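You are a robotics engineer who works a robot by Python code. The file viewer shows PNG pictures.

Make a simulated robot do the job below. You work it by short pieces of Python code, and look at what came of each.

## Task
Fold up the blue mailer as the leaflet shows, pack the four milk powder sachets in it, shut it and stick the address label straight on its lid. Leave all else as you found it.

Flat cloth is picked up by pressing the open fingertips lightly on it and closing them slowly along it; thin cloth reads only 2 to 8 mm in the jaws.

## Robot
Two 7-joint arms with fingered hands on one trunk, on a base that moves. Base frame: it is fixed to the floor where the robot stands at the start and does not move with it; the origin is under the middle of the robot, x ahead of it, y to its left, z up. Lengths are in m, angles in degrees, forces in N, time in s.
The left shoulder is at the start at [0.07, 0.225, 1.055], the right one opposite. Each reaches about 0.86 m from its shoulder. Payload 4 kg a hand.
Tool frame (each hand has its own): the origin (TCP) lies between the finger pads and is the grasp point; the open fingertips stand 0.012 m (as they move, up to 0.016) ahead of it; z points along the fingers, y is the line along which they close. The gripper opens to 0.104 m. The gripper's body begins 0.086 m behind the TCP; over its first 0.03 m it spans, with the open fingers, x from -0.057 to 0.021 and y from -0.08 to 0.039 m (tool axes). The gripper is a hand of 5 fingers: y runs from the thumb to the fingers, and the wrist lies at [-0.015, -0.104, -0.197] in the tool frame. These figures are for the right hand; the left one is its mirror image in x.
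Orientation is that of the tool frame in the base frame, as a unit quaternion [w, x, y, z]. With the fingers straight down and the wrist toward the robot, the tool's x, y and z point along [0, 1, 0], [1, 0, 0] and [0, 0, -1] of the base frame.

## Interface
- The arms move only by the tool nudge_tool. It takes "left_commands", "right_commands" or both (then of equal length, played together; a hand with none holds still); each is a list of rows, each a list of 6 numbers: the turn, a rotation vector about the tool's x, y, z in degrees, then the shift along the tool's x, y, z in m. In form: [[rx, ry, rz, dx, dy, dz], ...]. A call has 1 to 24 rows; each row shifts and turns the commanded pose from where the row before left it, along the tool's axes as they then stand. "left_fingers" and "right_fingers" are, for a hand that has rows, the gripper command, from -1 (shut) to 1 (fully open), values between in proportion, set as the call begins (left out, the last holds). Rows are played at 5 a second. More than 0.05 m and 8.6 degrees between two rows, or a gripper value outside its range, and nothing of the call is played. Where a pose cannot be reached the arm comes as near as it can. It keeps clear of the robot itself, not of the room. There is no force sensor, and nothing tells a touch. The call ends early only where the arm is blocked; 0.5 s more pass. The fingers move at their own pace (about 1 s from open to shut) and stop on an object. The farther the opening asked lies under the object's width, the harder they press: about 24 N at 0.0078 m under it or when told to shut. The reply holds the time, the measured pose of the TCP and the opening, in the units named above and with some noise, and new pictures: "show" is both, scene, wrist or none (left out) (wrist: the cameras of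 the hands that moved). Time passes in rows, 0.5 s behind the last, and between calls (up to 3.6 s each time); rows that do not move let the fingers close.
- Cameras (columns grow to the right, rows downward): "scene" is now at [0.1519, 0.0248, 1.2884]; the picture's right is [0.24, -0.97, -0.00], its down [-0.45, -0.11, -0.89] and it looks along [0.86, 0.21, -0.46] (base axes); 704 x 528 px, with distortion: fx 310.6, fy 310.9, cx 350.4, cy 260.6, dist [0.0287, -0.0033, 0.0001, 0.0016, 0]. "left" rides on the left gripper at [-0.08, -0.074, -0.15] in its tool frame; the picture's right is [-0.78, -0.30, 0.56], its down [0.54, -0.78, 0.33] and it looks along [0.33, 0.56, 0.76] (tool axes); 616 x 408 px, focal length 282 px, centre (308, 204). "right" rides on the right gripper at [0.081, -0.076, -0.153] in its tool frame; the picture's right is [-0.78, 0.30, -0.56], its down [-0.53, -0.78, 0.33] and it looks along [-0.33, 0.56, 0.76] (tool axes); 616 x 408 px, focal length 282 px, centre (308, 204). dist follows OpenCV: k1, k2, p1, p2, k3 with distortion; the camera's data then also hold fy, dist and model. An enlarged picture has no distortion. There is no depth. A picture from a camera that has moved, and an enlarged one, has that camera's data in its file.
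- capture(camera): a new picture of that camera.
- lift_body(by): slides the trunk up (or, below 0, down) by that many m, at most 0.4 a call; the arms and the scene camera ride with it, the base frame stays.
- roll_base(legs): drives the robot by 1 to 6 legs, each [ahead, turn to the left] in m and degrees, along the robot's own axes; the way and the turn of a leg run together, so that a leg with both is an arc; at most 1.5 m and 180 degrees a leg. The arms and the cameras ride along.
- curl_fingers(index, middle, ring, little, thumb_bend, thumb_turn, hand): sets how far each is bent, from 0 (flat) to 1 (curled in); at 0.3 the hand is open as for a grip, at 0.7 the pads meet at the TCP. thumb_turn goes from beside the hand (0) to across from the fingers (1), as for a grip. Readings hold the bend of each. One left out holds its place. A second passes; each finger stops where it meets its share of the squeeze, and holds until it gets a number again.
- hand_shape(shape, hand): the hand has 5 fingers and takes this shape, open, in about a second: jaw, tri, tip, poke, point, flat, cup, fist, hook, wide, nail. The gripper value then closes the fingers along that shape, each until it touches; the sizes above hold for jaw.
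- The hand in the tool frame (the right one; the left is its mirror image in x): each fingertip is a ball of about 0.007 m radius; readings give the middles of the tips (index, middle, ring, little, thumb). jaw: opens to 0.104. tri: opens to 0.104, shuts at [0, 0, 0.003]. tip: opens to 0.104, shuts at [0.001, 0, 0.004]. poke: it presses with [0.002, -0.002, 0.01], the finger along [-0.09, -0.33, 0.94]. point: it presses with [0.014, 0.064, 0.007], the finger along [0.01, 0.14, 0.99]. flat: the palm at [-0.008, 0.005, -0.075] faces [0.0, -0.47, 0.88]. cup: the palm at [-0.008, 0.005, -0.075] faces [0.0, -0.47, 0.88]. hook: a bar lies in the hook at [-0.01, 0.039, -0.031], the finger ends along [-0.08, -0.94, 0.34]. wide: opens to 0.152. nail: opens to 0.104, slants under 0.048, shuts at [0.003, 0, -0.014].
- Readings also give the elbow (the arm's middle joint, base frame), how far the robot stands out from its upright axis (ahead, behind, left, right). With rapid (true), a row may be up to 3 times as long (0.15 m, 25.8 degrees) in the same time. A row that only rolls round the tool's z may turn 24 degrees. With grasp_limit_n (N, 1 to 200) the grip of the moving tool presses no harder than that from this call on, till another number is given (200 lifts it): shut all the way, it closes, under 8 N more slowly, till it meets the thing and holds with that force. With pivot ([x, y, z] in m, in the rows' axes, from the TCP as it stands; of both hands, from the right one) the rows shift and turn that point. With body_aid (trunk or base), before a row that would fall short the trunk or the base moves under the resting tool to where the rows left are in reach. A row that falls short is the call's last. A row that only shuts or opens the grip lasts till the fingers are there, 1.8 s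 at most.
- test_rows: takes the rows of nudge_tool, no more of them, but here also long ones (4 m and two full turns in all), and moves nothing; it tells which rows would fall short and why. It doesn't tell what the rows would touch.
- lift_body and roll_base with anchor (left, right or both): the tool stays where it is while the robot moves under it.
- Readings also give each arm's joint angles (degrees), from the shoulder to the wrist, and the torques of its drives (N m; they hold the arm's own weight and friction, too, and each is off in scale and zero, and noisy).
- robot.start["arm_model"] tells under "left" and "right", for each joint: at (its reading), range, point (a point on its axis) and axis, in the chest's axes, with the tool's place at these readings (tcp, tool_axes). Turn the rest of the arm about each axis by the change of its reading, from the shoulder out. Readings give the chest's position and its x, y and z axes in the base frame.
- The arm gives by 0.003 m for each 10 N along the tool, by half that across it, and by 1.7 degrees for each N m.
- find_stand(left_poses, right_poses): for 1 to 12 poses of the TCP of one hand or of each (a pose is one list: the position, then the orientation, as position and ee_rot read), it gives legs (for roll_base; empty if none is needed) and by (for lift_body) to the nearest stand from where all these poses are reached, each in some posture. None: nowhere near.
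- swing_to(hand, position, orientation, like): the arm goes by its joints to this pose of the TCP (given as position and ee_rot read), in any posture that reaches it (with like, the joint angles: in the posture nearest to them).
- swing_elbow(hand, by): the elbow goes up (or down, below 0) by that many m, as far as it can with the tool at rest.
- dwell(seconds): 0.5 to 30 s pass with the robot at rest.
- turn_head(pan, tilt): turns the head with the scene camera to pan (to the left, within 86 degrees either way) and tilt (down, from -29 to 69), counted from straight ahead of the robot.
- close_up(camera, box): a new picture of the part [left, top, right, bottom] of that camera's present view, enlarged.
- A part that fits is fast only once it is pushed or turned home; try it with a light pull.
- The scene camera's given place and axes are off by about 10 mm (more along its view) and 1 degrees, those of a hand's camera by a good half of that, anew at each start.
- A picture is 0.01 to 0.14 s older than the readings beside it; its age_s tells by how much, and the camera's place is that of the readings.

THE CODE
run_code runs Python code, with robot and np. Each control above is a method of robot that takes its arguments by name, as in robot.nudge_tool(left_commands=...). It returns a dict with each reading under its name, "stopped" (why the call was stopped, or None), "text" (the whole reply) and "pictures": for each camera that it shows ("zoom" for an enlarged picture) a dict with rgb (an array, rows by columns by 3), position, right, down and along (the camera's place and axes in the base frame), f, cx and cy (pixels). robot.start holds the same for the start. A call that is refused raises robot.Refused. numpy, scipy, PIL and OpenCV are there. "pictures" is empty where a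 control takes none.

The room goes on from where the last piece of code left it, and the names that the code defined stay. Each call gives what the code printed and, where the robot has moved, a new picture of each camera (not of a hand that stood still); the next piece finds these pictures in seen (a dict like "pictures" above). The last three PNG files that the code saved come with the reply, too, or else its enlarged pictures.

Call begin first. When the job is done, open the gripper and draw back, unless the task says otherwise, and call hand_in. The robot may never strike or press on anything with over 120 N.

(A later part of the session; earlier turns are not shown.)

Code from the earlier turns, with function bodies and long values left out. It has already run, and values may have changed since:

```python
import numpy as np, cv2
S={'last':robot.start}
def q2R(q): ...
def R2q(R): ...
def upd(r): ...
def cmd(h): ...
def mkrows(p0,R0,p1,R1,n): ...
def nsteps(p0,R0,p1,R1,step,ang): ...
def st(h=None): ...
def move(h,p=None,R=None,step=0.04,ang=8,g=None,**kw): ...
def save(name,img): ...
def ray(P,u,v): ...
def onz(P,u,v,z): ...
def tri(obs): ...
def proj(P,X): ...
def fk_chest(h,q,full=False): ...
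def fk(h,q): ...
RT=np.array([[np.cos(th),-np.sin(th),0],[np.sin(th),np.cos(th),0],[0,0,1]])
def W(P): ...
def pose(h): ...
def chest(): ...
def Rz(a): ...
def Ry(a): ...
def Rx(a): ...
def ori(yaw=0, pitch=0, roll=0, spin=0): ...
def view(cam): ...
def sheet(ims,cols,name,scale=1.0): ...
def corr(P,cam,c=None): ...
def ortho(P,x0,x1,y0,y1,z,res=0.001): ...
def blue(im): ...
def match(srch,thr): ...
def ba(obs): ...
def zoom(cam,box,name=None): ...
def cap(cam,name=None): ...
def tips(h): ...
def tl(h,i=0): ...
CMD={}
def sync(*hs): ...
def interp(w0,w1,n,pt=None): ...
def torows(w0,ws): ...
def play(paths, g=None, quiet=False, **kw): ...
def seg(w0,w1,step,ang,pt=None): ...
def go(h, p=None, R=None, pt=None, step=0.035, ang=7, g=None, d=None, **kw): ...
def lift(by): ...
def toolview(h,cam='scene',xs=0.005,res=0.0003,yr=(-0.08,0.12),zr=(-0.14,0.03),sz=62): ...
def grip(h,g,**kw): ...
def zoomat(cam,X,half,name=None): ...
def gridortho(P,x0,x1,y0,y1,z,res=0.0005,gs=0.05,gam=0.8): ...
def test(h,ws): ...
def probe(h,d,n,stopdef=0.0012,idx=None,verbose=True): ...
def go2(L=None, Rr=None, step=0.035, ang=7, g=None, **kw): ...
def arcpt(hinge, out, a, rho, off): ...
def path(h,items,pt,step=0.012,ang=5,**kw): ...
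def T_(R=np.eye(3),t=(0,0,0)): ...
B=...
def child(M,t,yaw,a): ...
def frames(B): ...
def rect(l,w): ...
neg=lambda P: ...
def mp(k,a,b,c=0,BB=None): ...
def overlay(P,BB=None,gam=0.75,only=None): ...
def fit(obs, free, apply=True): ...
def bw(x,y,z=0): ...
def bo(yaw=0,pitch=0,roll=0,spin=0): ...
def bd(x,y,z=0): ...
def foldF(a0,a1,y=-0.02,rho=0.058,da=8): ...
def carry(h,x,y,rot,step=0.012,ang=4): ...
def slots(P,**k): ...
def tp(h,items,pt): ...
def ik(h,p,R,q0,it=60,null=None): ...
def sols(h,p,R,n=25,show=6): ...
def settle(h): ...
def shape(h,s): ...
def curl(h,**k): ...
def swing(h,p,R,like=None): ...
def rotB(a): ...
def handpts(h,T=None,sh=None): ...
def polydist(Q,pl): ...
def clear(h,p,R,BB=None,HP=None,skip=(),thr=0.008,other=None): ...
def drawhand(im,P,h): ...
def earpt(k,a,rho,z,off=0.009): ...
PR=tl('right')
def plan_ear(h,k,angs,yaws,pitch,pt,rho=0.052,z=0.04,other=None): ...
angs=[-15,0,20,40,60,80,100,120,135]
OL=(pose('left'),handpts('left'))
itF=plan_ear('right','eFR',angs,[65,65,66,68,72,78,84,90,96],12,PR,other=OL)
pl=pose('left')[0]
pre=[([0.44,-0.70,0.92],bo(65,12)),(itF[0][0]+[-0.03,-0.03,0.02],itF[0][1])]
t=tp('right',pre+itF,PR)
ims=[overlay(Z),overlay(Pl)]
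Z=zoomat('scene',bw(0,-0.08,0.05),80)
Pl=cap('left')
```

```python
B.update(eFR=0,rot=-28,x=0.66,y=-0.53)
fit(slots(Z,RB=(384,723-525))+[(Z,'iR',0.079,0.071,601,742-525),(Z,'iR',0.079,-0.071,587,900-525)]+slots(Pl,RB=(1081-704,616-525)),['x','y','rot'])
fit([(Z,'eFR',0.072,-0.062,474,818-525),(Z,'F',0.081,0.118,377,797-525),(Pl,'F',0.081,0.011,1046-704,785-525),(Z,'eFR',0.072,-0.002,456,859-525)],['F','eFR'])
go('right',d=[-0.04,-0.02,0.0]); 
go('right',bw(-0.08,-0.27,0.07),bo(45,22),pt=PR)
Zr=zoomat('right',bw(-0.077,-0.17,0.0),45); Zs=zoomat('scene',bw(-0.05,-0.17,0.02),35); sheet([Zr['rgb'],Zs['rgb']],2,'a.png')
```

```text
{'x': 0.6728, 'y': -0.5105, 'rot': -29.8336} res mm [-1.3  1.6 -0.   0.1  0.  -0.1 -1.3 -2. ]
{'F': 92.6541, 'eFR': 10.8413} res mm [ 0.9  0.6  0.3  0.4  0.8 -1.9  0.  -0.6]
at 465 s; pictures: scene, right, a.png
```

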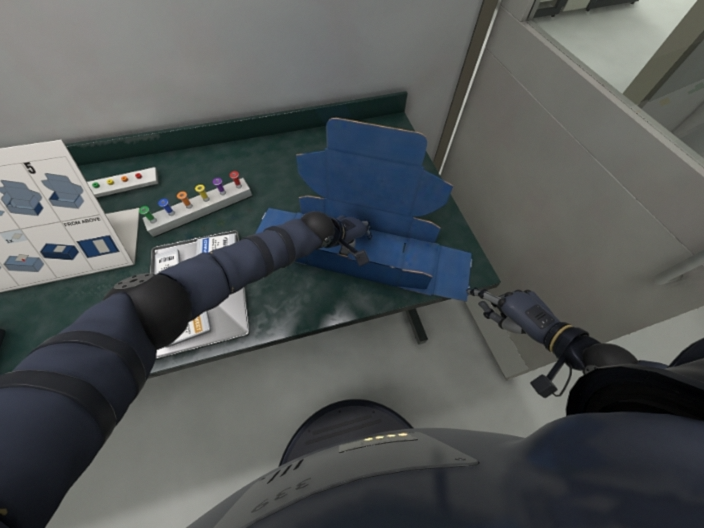

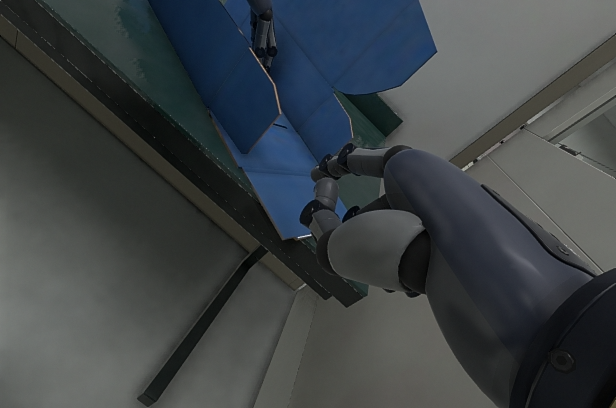

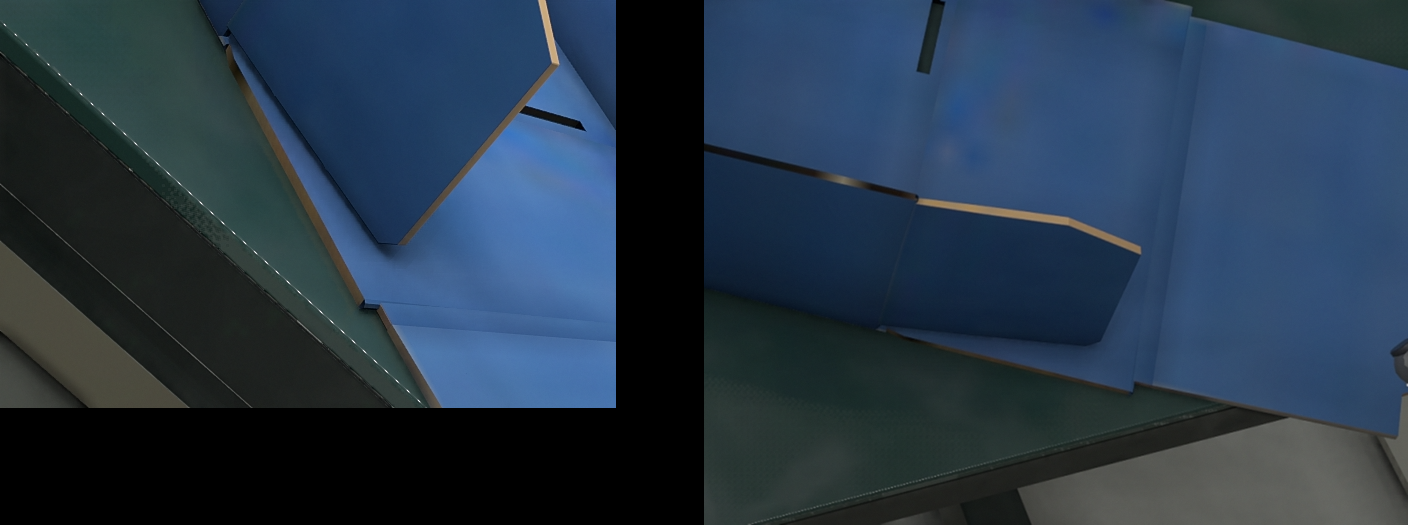

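```python
go('right',d=[-0.04,-0.02,0.03])
go('left',d=[0,0,0.13]); shape('left','wide'); TW=np.array(S['last']['left_fingertips']); zl=TW[[0,1,4],2].max(); print(TW)
def holdwide(h,x,y,yaw,press=0.011,z0=0.11):
    R=bo(yaw); T=np.array(S['last'][h+'_fingertips']); zl=T[[0,1,4],2].max()
    print('hold',clear(h,bw(x,y,0.0085+zl),R,thr=0.008,skip=['table','base']))
    go(h,bw(x,y,z0),R); go(h,bw(x,y,0.014+zl),R,step=0.025); go(h,bw(x,y,0.0065+zl-press),R,step=0.006,quiet=True)
    print(tips(h)[:,2],pose(h)[0]-CMD[h][0],S['last'][h+'_joint torques'][:4])
print(test('left',[(bw(-0.008,0.04,0.11),bo(-62)),(bw(-0.008,0.04,-0.02),bo(-62))])[:200])
holdwide('left',-0.008,0.04,-62); OL=(pose('left'),handpts('left'))
angs=[-5,10,25,40,60,80,100,120,135]
itF=plan_ear('right','eFR',angs,[45,48,52,58,66,74,82,90,96],10,PR,z=0.025,other=OL)
pre=[(itF[0][0]+[-0.04,-0.02,0.02],itF[0][1])]
t=tp('right',pre+itF,PR); print(t[:200])
Z=zoomat('scene',bw(0,-0.05,0.05),90); Pl=cap('left'); sheet([overlay(Z),overlay(Pl)],2,'a.png')
```

```text
[[-0.0064  0.0822 -0.0147]
 [ 0.0107  0.0826 -0.0132]
 [ 0.0279  0.0831 -0.0172]
 [ 0.0451  0.077  -0.037 ]
 [-0.0002 -0.0835 -0.0151]]
left hand would fall short: row 2 (row 2: the arm is stretched; short by 0.039 m and 0.0 degrees; the last pose is in reach with the trunk moved by -0.15 m; with body_aid the robot looks for a place f
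hold ['K-l3 3', 'sL-t3 4', 'table-m3 3']
!!  ['left hand out of reach, approached as far as the arm can: row 5 (row 5: the arm is stretched; short by 0.018 m and 0.0 degrees)']
!!  ['left hand out of reach, approached as far as the arm can: row 1 (row 1: the arm is stretched; short by 0.004 m and 0.0 degrees)']
[0.8135 0.812  0.816  0.8358 0.8139] [0. 0. 0.] [11.04, -5.62, 2.09, 2.14]
-5 45 []
10 48 ['eFR-i2 7']
25 52 ['eFR-i2 6']
40 58 ['eFR-i2 7']
60 66 ['eFR-i2 7']
80 74 ['eFR-i2 7']
100 82 ['eFR-i2 6']
120 90 ['eFR-i2 6']
135 96 ['eFR-i2 5']
every row is in reach
right fingertips at the last pose, as now bent (base frame): [[0.704, -0.433, 0.806], [0.711, -0.515, 0.85], [0.725, -0.522, 0.855], [0.736, -0.525, 0.859], [0.693, -0.468, 0.827
at 474 s; pictures: scene, right, left, a.png
```

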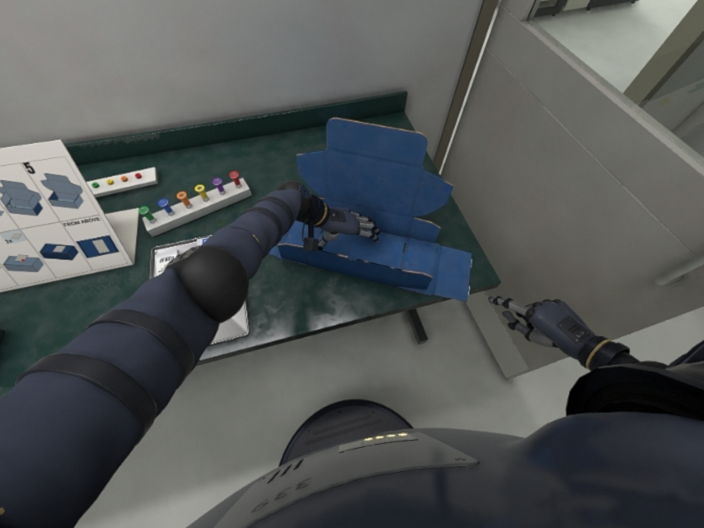

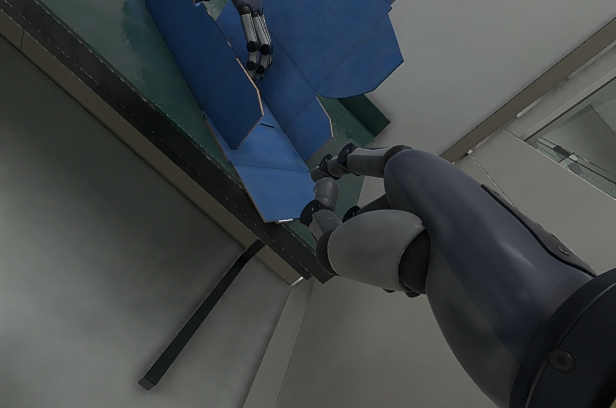

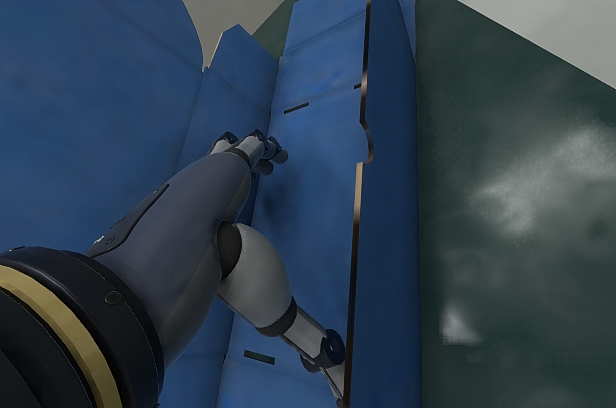

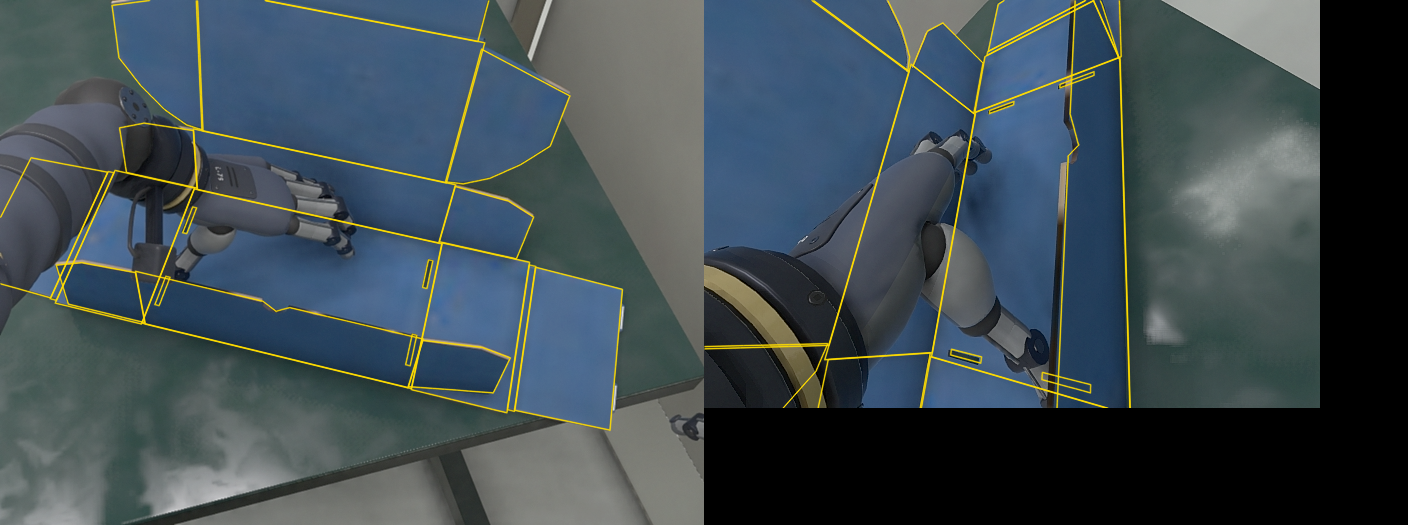

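```python
upd(robot.roll_base(legs=[[0.06,0]],anchor='both')); upd(robot.lift_body(by=-0.025,anchor='both')); sync(); print(chest()[0]); st()
holdwide('left',-0.010,0.035,-64,z0=0.012); OL=(pose('left'),handpts('left'))
t=tp('right',pre+itF,PR); print(t[:200])
if t.startswith('every'):
    path('right',pre+itF[:1],PR,step=0.025); path('right',itF[1:5],PR,step=0.008)
    B['eFR']=60; Z=zoomat('scene',bw(0,-0.08,0.05),80); Pl=cap('left'); sheet([overlay(Z),overlay(Pl)],2,'a.png')
```

```text
[ 0.185  -0.3649  1.2914]
left p [ 0.6813 -0.4738  0.799 ] x [ 1.   -0.04  0.  ] y [-0.04 -1.    0.  ] z [ 0.  0. -1.] w 0.1521 q [54.1, 4.2, -85.0, 56.9, 87.7, -45.3, -51.9]
right p [ 0.3756 -0.7536  0.8581] x [-0.27  0.96  0.  ] y [0.89 0.25 0.38] z [ 0.36  0.1  -0.93] w 0.0961 q [-53.1, 94.9, -47.0, 117.2, 89.0, 66.4, -28.4]
hold ['K-l3 7', 'sL-t3 6', 'table-m3 3']
[0.7896 0.7892 0.7919 0.8118 0.7879] [ 0.0004 -0.      0.0086] [5.11, -2.41, 0.34, 0.45]
every row is in reach
right fingertips at the last pose, as now bent (base frame): [[0.705, -0.433, 0.806], [0.712, -0.515, 0.851], [0.726, -0.522, 0.855], [0.737, -0.525, 0.859], [0.695, -0.467, 0.82
at 486 s; pictures: scene, right, left, a.png
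```

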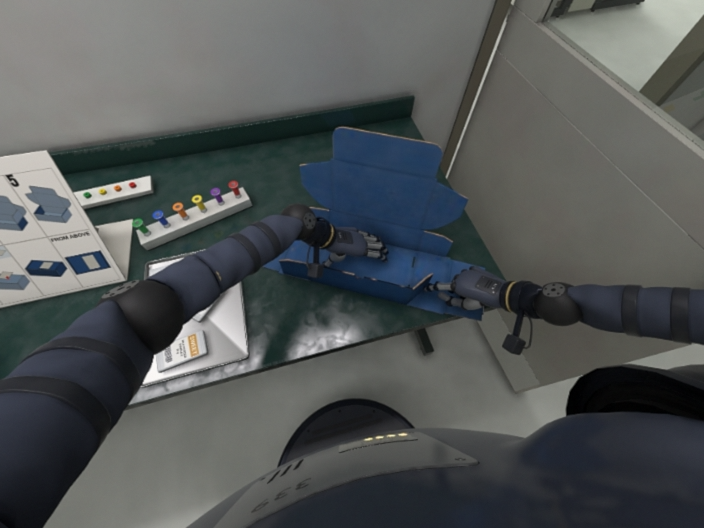

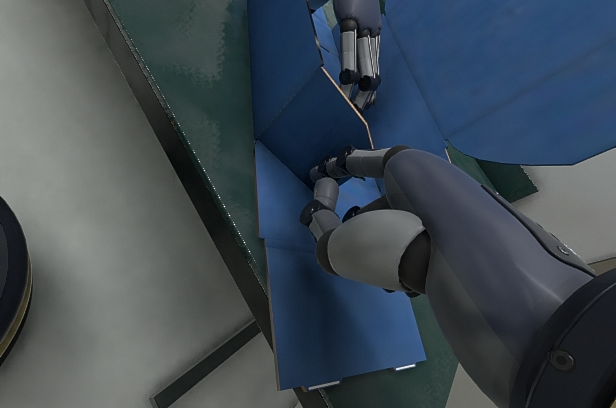

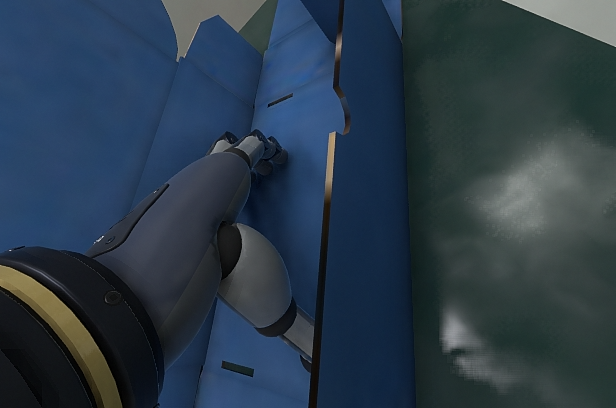

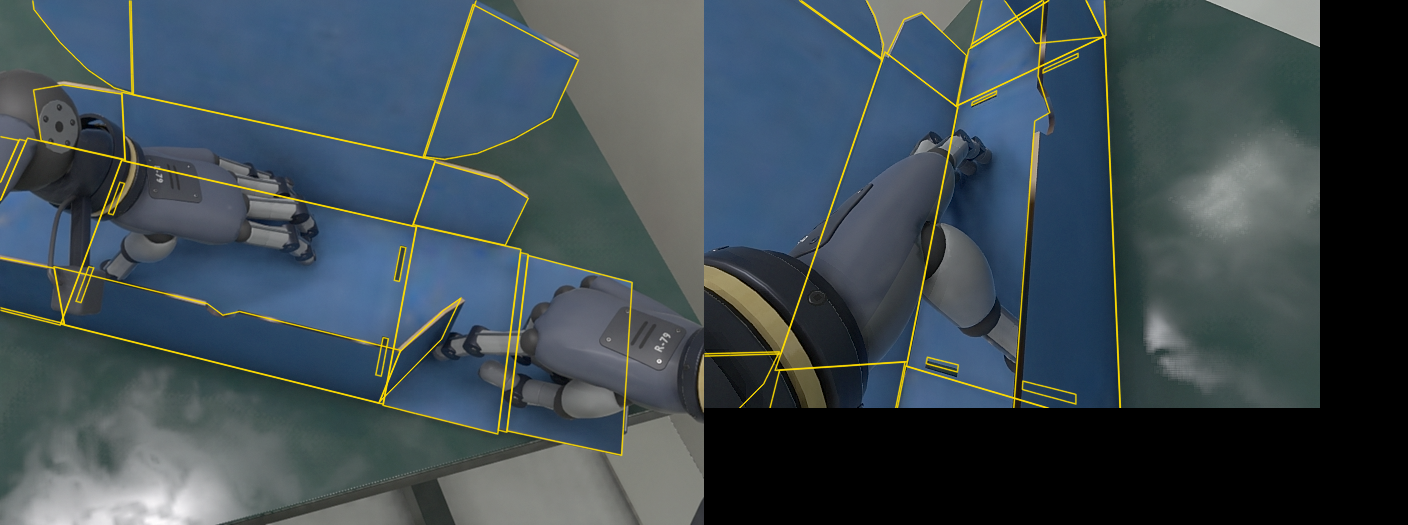

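```python
path('right',itF[5:],PR,step=0.008); robot.dwell(seconds=1)
B['eFR']=135; Z=zoomat('scene',bw(0,-0.08,0.05),70); Pl=cap('right'); ims=[overlay(Z),overlay(Pl)]
path('right',itF[-2:3:-1],PR,step=0.012); robot.dwell(seconds=1)
B['eFR']=90; Z=zoomat('scene',bw(0,-0.08,0.05),70); Pl=cap('right'); sheet(ims+[overlay(Z),overlay(Pl)],2,'a.png'); st('right')
angs=[-18,0,20,40,60,80,100,120,135]
itK=plan_ear('right','eKR',angs,[100,100,100,100,98,95,92,88,84],12,PR,z=0.028,other=OL)
preK=[(bw(-0.02,-0.225,0.035),bo(85,12)),(bw(0.105,-0.225,0.035),bo(100,12))]
for p,R in preK+[((preK[0][0]*0.2+preK[1][0]*0.8),bo(97,12))]: print(clear('right',p-R@PR,R))
print(tp('right',preK+itK,PR)[:250])
```

```text
right p [ 0.5254 -0.6719  0.7949] x [-0.58  0.81  0.  ] y [0.8  0.58 0.17] z [ 0.14  0.1  -0.98] w 0.096 q [-3.5, 75.1, -53.4, 108.9, 137.8, 6.0, -85.9]
-18 100 []
0 100 ['eKR-i2 1']
20 100 ['eKR-i2 4']
40 100 ['eKR-i2 6']
60 98 ['eKR-i2 7']
80 95 ['wR-palm 8']
100 92 ['wR-palm -4']
120 88 ['eKR-i2 7', 'wR-palm -13']
135 84 ['eKR-i2 7', 'wR-palm -16']
[]
[]
[]
every row is in reach
right fingertips at the last pose, as now bent (base frame): [[0.771, -0.454, 0.813], [0.76, -0.537, 0.856], [0.772, -0.547, 0.86], [0.782, -0.552, 0.864], [0.753, -0.486, 0.833]]
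at 493 s; pictures: scene, right, a.png
```

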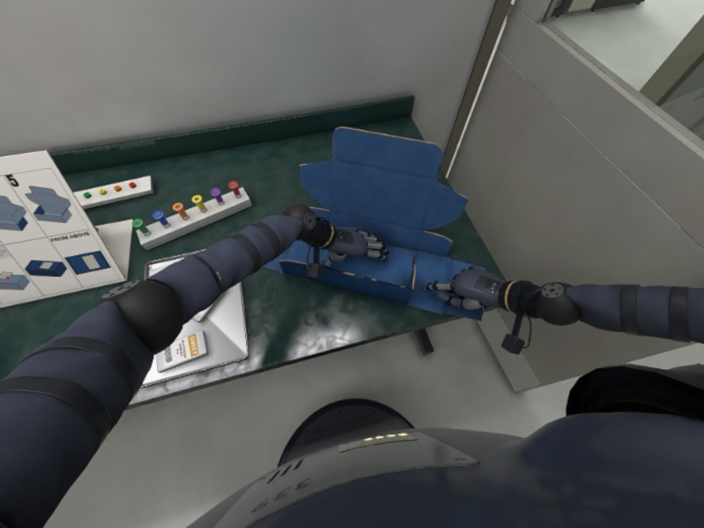

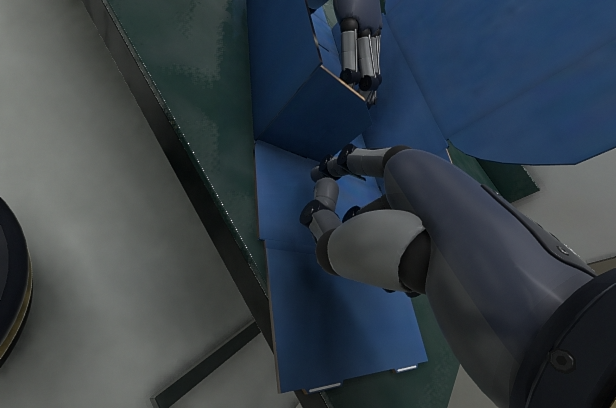

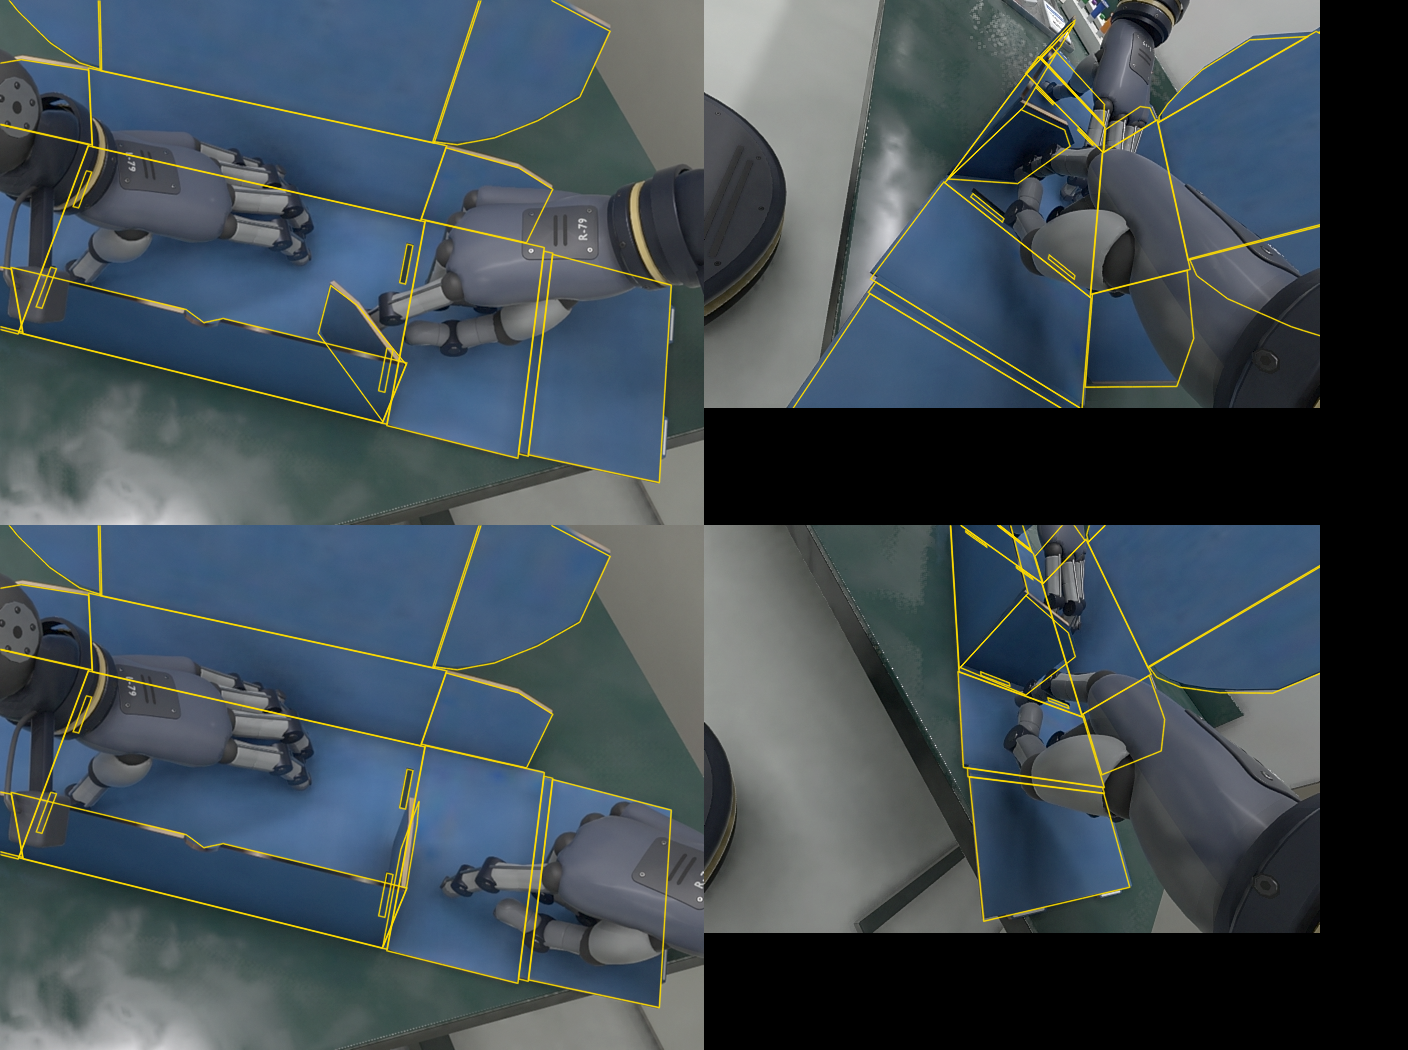

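```python
B['eFR']=94
itK=plan_ear('right','eKR',angs,[104,104,102,98,92,82,72,62,56],14,PR,z=0.028,other=OL)
t=tp('right',preK+itK,PR); print(t[:200])
```

```text
-18 104 []
0 104 ['eKR-i2 2']
20 102 ['eKR-i2 4']
40 98 ['eKR-i2 6']
60 92 ['eKR-i2 8']
80 82 []
100 72 []
120 62 []
135 56 ['eFR-t3 4']
every row is in reach
right fingertips at the last pose, as now bent (base frame): [[0.771, -0.453, 0.814], [0.721, -0.523, 0.853], [0.727, -0.537, 0.857], [0.733, -0.546, 0.861], [0.739, -0.474, 0.83
at 493 s; pictures: scene
```

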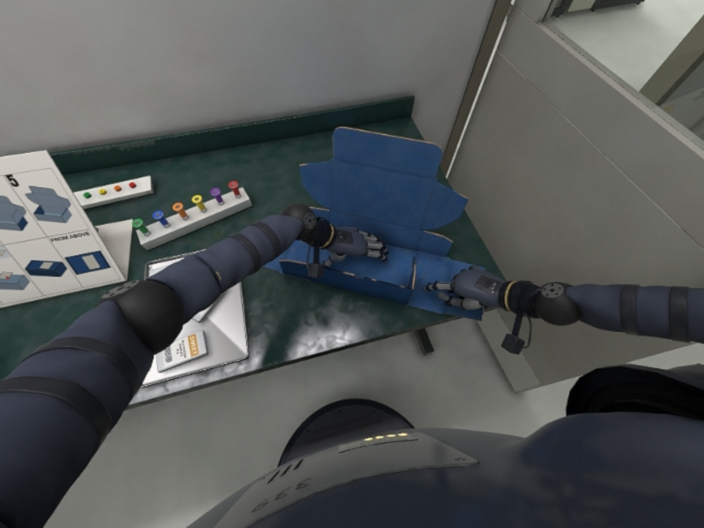

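```python
ok=path('right',preK+itK[:1],PR,step=0.02); print(RT.T@S['last']['right_elbow'],S['last']['stands out'])
if ok:
    path('right',itK[1:],PR,step=0.008); robot.dwell(seconds=1)
    B['eKR']=135; Z=zoomat('scene',bw(0,-0.08,0.05),70); Pl=cap('right'); ims=[overlay(Z),overlay(Pl)]
    path('right',itK[-2:3:-1],PR,step=0.012); robot.dwell(seconds=1)
    B['eKR']=90; Z=zoomat('scene',bw(0,-0.08,0.05),70); Pl=cap('right'); sheet(ims+[overlay(Z),overlay(Pl)],2,'a.png'); st('right')
```

```text
[ 0.3877 -0.8159  1.0924] [0.576, 0.27, 0.308, 0.612]
right p [ 0.614  -0.7223  0.7977] x [-0.88  0.47  0.  ] y [0.46 0.86 0.25] z [ 0.11  0.22 -0.97] w 0.0 q [-0.8, 50.2, -13.5, 77.6, 107.3, -57.8, -88.9]
at 506 s; pictures: scene, right, a.png
```

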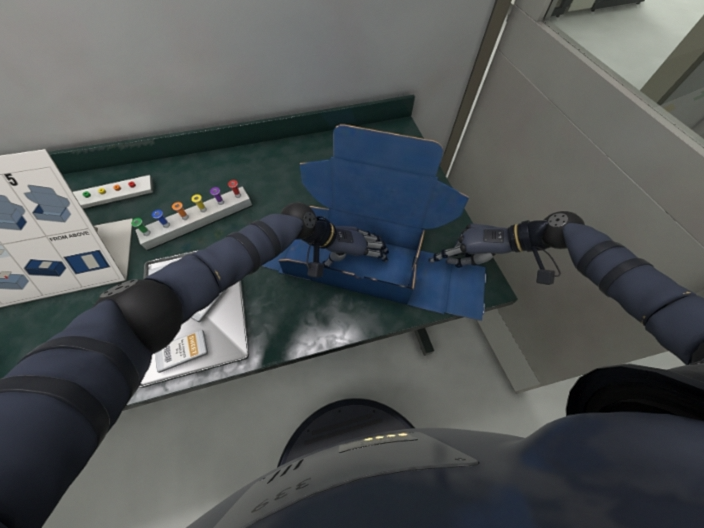

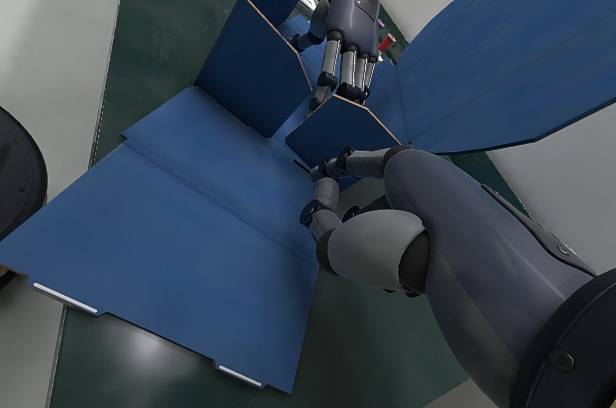

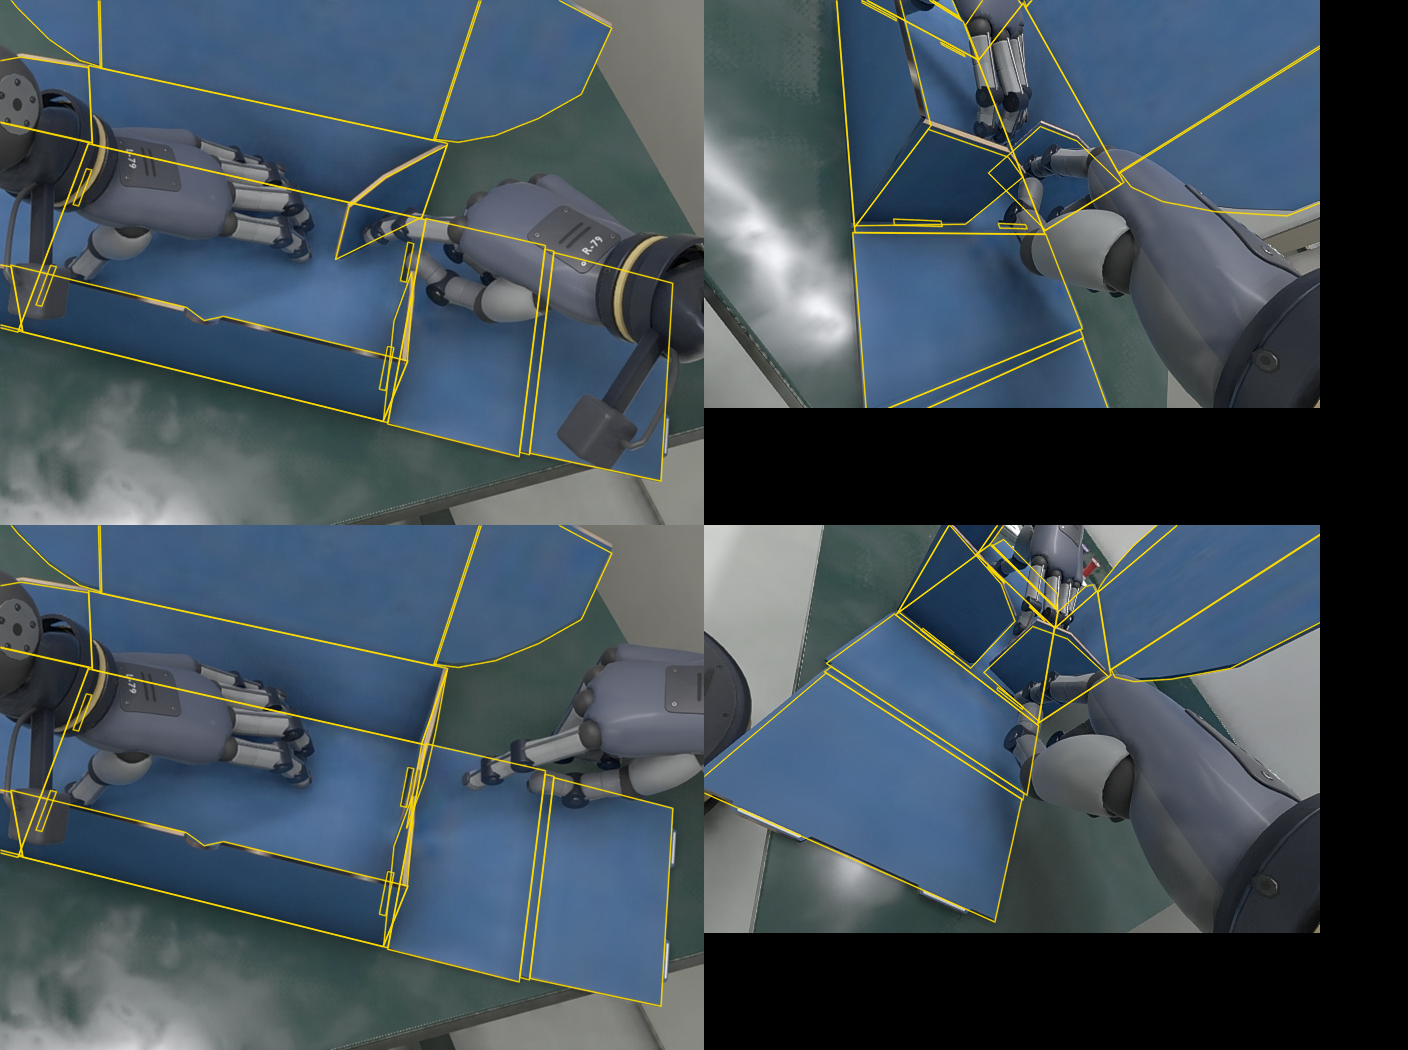

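```python
B['eKR']=92
go('right',d=bd(0,-0.05,0.03)); go('right',[0.50,-0.80,0.90],ori(30,20),pt=PR)
go('left',d=[0,0,0.003],quiet=True); go('left',d=[-0.065,0,0],step=0.008,quiet=True); print(tips('left'),pose('left')[0]-CMD['left'][0])
B['x']-=0.06
Z=zoomat('scene',bw(0,-0.08,0.05),95); Pr=cap('right'); sheet([overlay(Z),Z['rgb'],overlay(Pr),Pr['rgb']],2,'a.png')
```

```text
[[ 0.6094 -0.5588  0.7931]
 [ 0.6273 -0.56    0.7906]
 [ 0.6436 -0.5616  0.7953]
 [ 0.661  -0.5562  0.8152]
 [ 0.6262 -0.3943  0.7901]] [ 0.0044 -0.0022  0.0088]
at 511 s; pictures: scene, right, left, a.png
```

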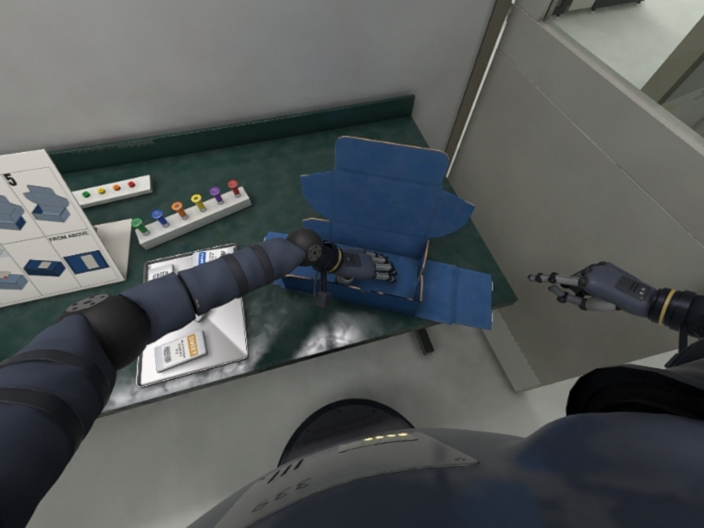

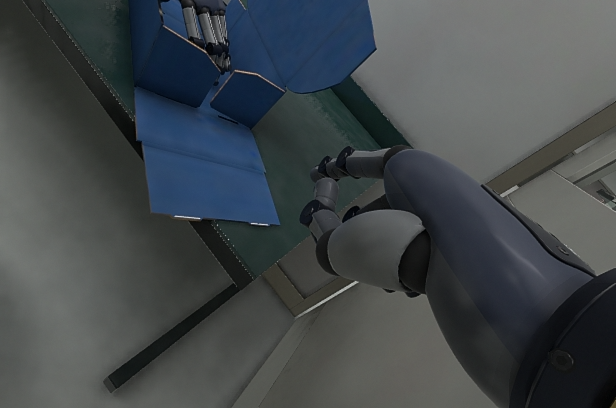

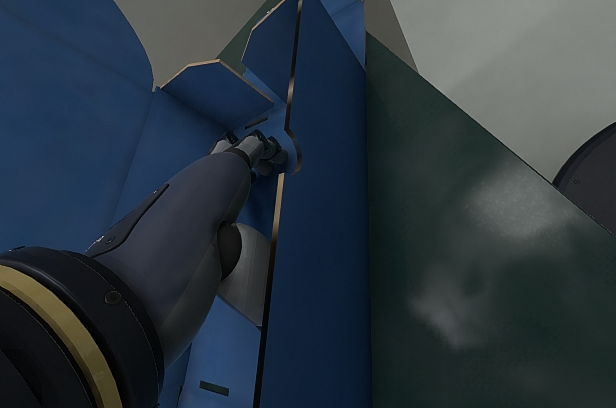

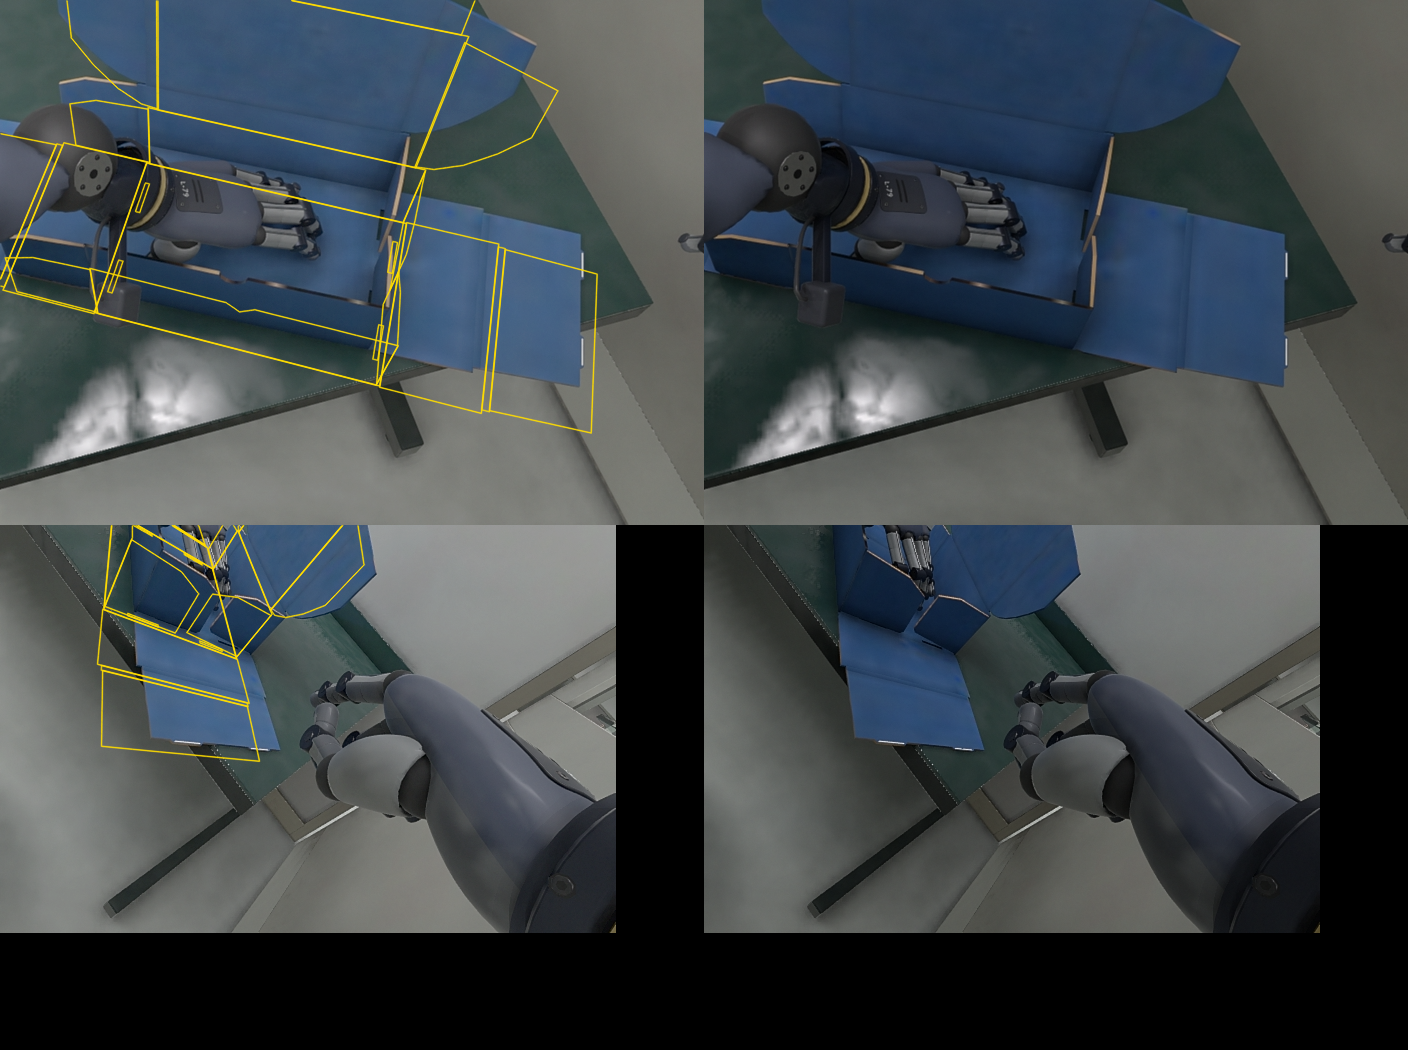

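```python
go('left',d=[0.008,0,0.03]); 
Z=zoomat('scene',bw(0,-0.08,0.05),95); Pr=cap('right'); Pl=cap('left')
fit([(Z,'iR',0.079,0.071,580,235),(Z,'iR',0.079,-0.071,580,386),(Z,'sR',0.0815,-0.078,473,372),(Z,'sR',0.0815,0.078,483,208),(Pr,'iR',0.079,-0.071,151,212),(Pr,'iR',0.079,0.071,280,224)],['x','y','rot'])
sheet([overlay(Z),overlay(Pr),overlay(Pl)],2,'a.png')
```

```text
{'x': 0.6405, 'y': -0.5099, 'rot': -27.55} res mm [-0.8 -0.7 -1.1  0.7 -1.   0.1 -0.1  0.8  0.7  1.7 -0.2  1.8]
at 512 s; pictures: scene, left, a.png
```

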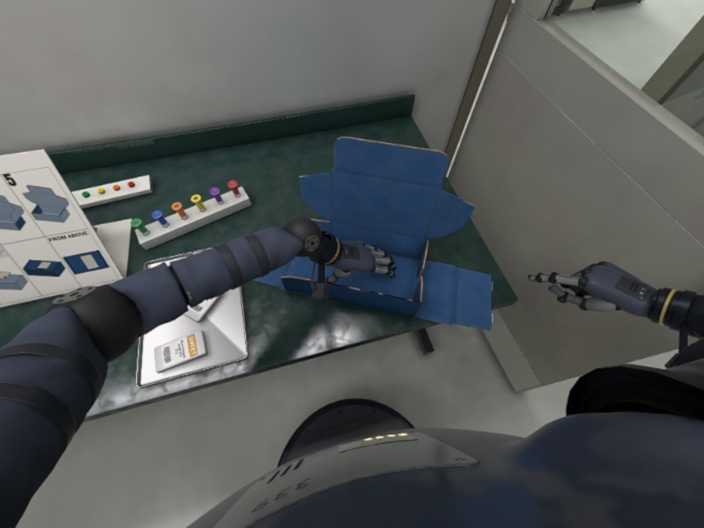

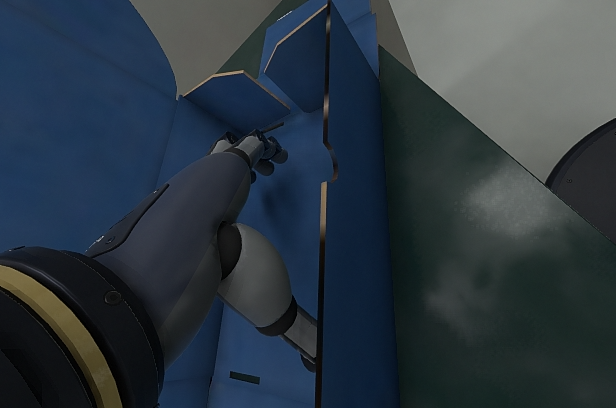

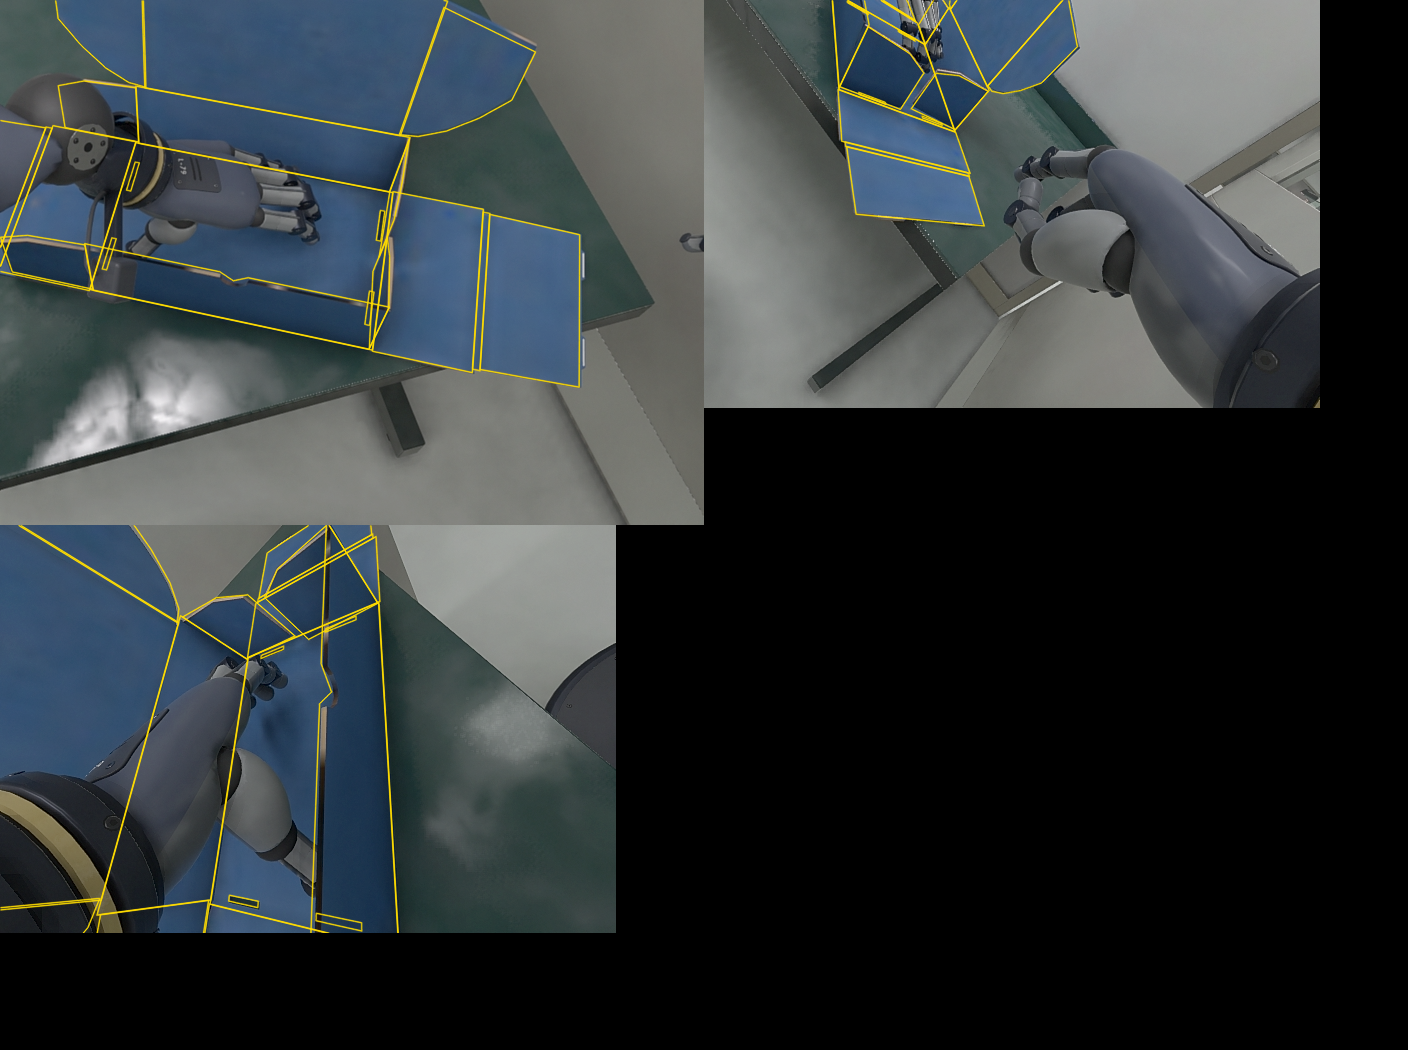

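```python
B['eFR']=92; B['eKR']=93
holdwide('left',-0.010,0.048,-66,z0=0.02); OL=(pose('left'),handpts('left'))
def sidept(sg,x,rho,a,off=0.009): return arcpt(bw(x,sg*0.121),bd(0,sg),a,rho,off)
spec=[(-0.052,0.141,-9,47,45),(-0.052,0.141,0,47,45),(-0.052,0.141,10,47,45),(-0.050,0.138,20,50,44),(-0.025,0.125,31,65,42),(-0.005,0.10,41,78,40),(0,0.068,50,86,36),(0,0.068,62,88,32),(0,0.068,74,90,28),(0,0.068,84,90,25),(0,0.068,91,90,23)]
itS=[(sidept(-1,x,r,a),bo(y,p)) for x,r,a,y,p in spec]
for (p,R),s in zip(itS,spec): print(s,p,clear('right',p-R@PR,R,dict(B,sR=max(0,s[2])),skip=['i3'],other=OL))
p0=itS[0][0]; pre=[(p0+[-0.05,-0.03,0.09],bo(47,30)),(p0+[-0.05,-0.03,0],bo(47,45))]
t=tp('right',pre+itS,PR); print(t[:250])
```

```text
hold ['sL-t3 3', 'table-m3 4']
[0.7902 0.7902 0.7924 0.8123 0.7886] [0.0015 0.0001 0.0087] [5.55, -1.81, 0.68, 0.58]
(-0.052, 0.141, -9, 47, 45) [ 0.4747 -0.7154  0.7511] ['iR-i1 1']
(-0.052, 0.141, 0, 47, 45) [ 0.4732 -0.7182  0.773 ] ['iR-i2 -8']
(-0.052, 0.141, 10, 47, 45) [ 0.4735 -0.7176  0.7976] ['iR-i2 -8']
(-0.05, 0.138, 20, 50, 44) [ 0.4788 -0.7118  0.8207] ['iR-i2 -8']
(-0.025, 0.125, 31, 65, 42) [ 0.5107 -0.7047  0.8387] ['iR-i1 -4']
(-0.005, 0.1, 41, 78, 40) [ 0.5425 -0.687   0.8408] ['iR-i2 0']
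(0, 0.068, 50, 86, 36) [ 0.5611 -0.6621  0.8283] ['sR-i2 2', 'rR-i2 2', 'iR-i2 2']
(0, 0.068, 62, 88, 32) [ 0.5661 -0.6525  0.8378] ['sR-i2 4', 'rR-i2 4', 'iR-i2 4']
(0, 0.068, 74, 90, 28) [ 0.5719 -0.6415  0.8449] ['sR-i2 6', 'rR-i2 6', 'iR-i2 7']
(0, 0.068, 84, 90, 25) [ 0.5771 -0.6314  0.8487] []
(0, 0.068, 91, 90, 23) [ 0.5809 -0.6241  0.8501] []
every row is in reach
right fingertips at the last pose, as now bent (base frame): [[0.697, -0.489, 0.851], [0.697, -0.579, 0.877], [0.71, -0.588, 0.88], [0.72, -0.592, 0.884], [0.683, -0.527, 0.863]]
at 515 s; pictures: scene, left
```

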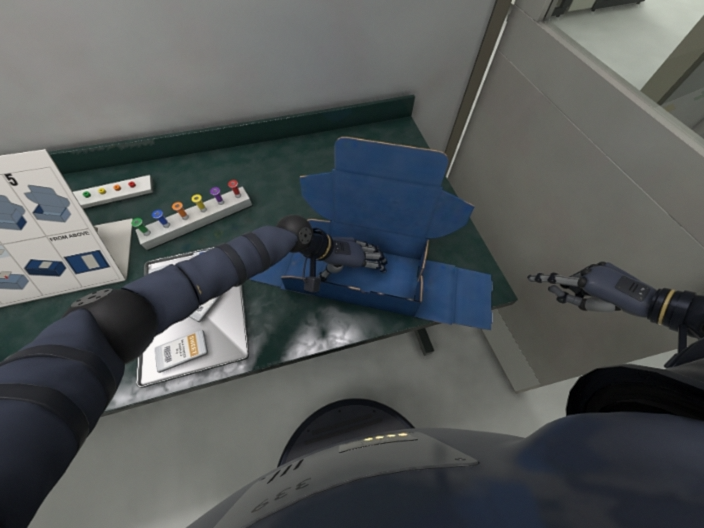

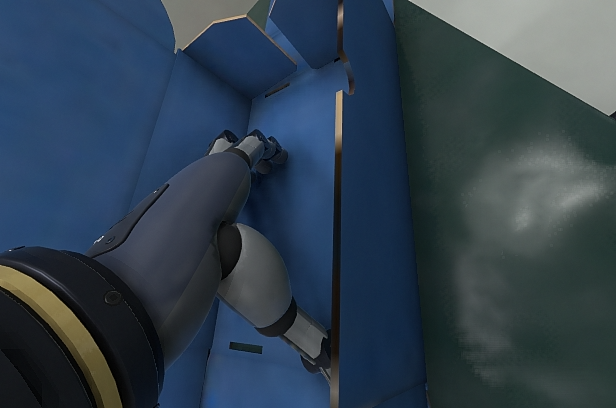

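```python
path('right',pre+itS[:1],PR,step=0.02); path('right',itS[1:7],PR,step=0.008)
B['sR']=50; Z=zoomat('scene',bw(0,-0.1,0.06),80); Pl=cap('left'); sheet([overlay(Z),overlay(Pl)],2,'a.png')
```

```text
at 525 s; pictures: scene, right, a.png
```

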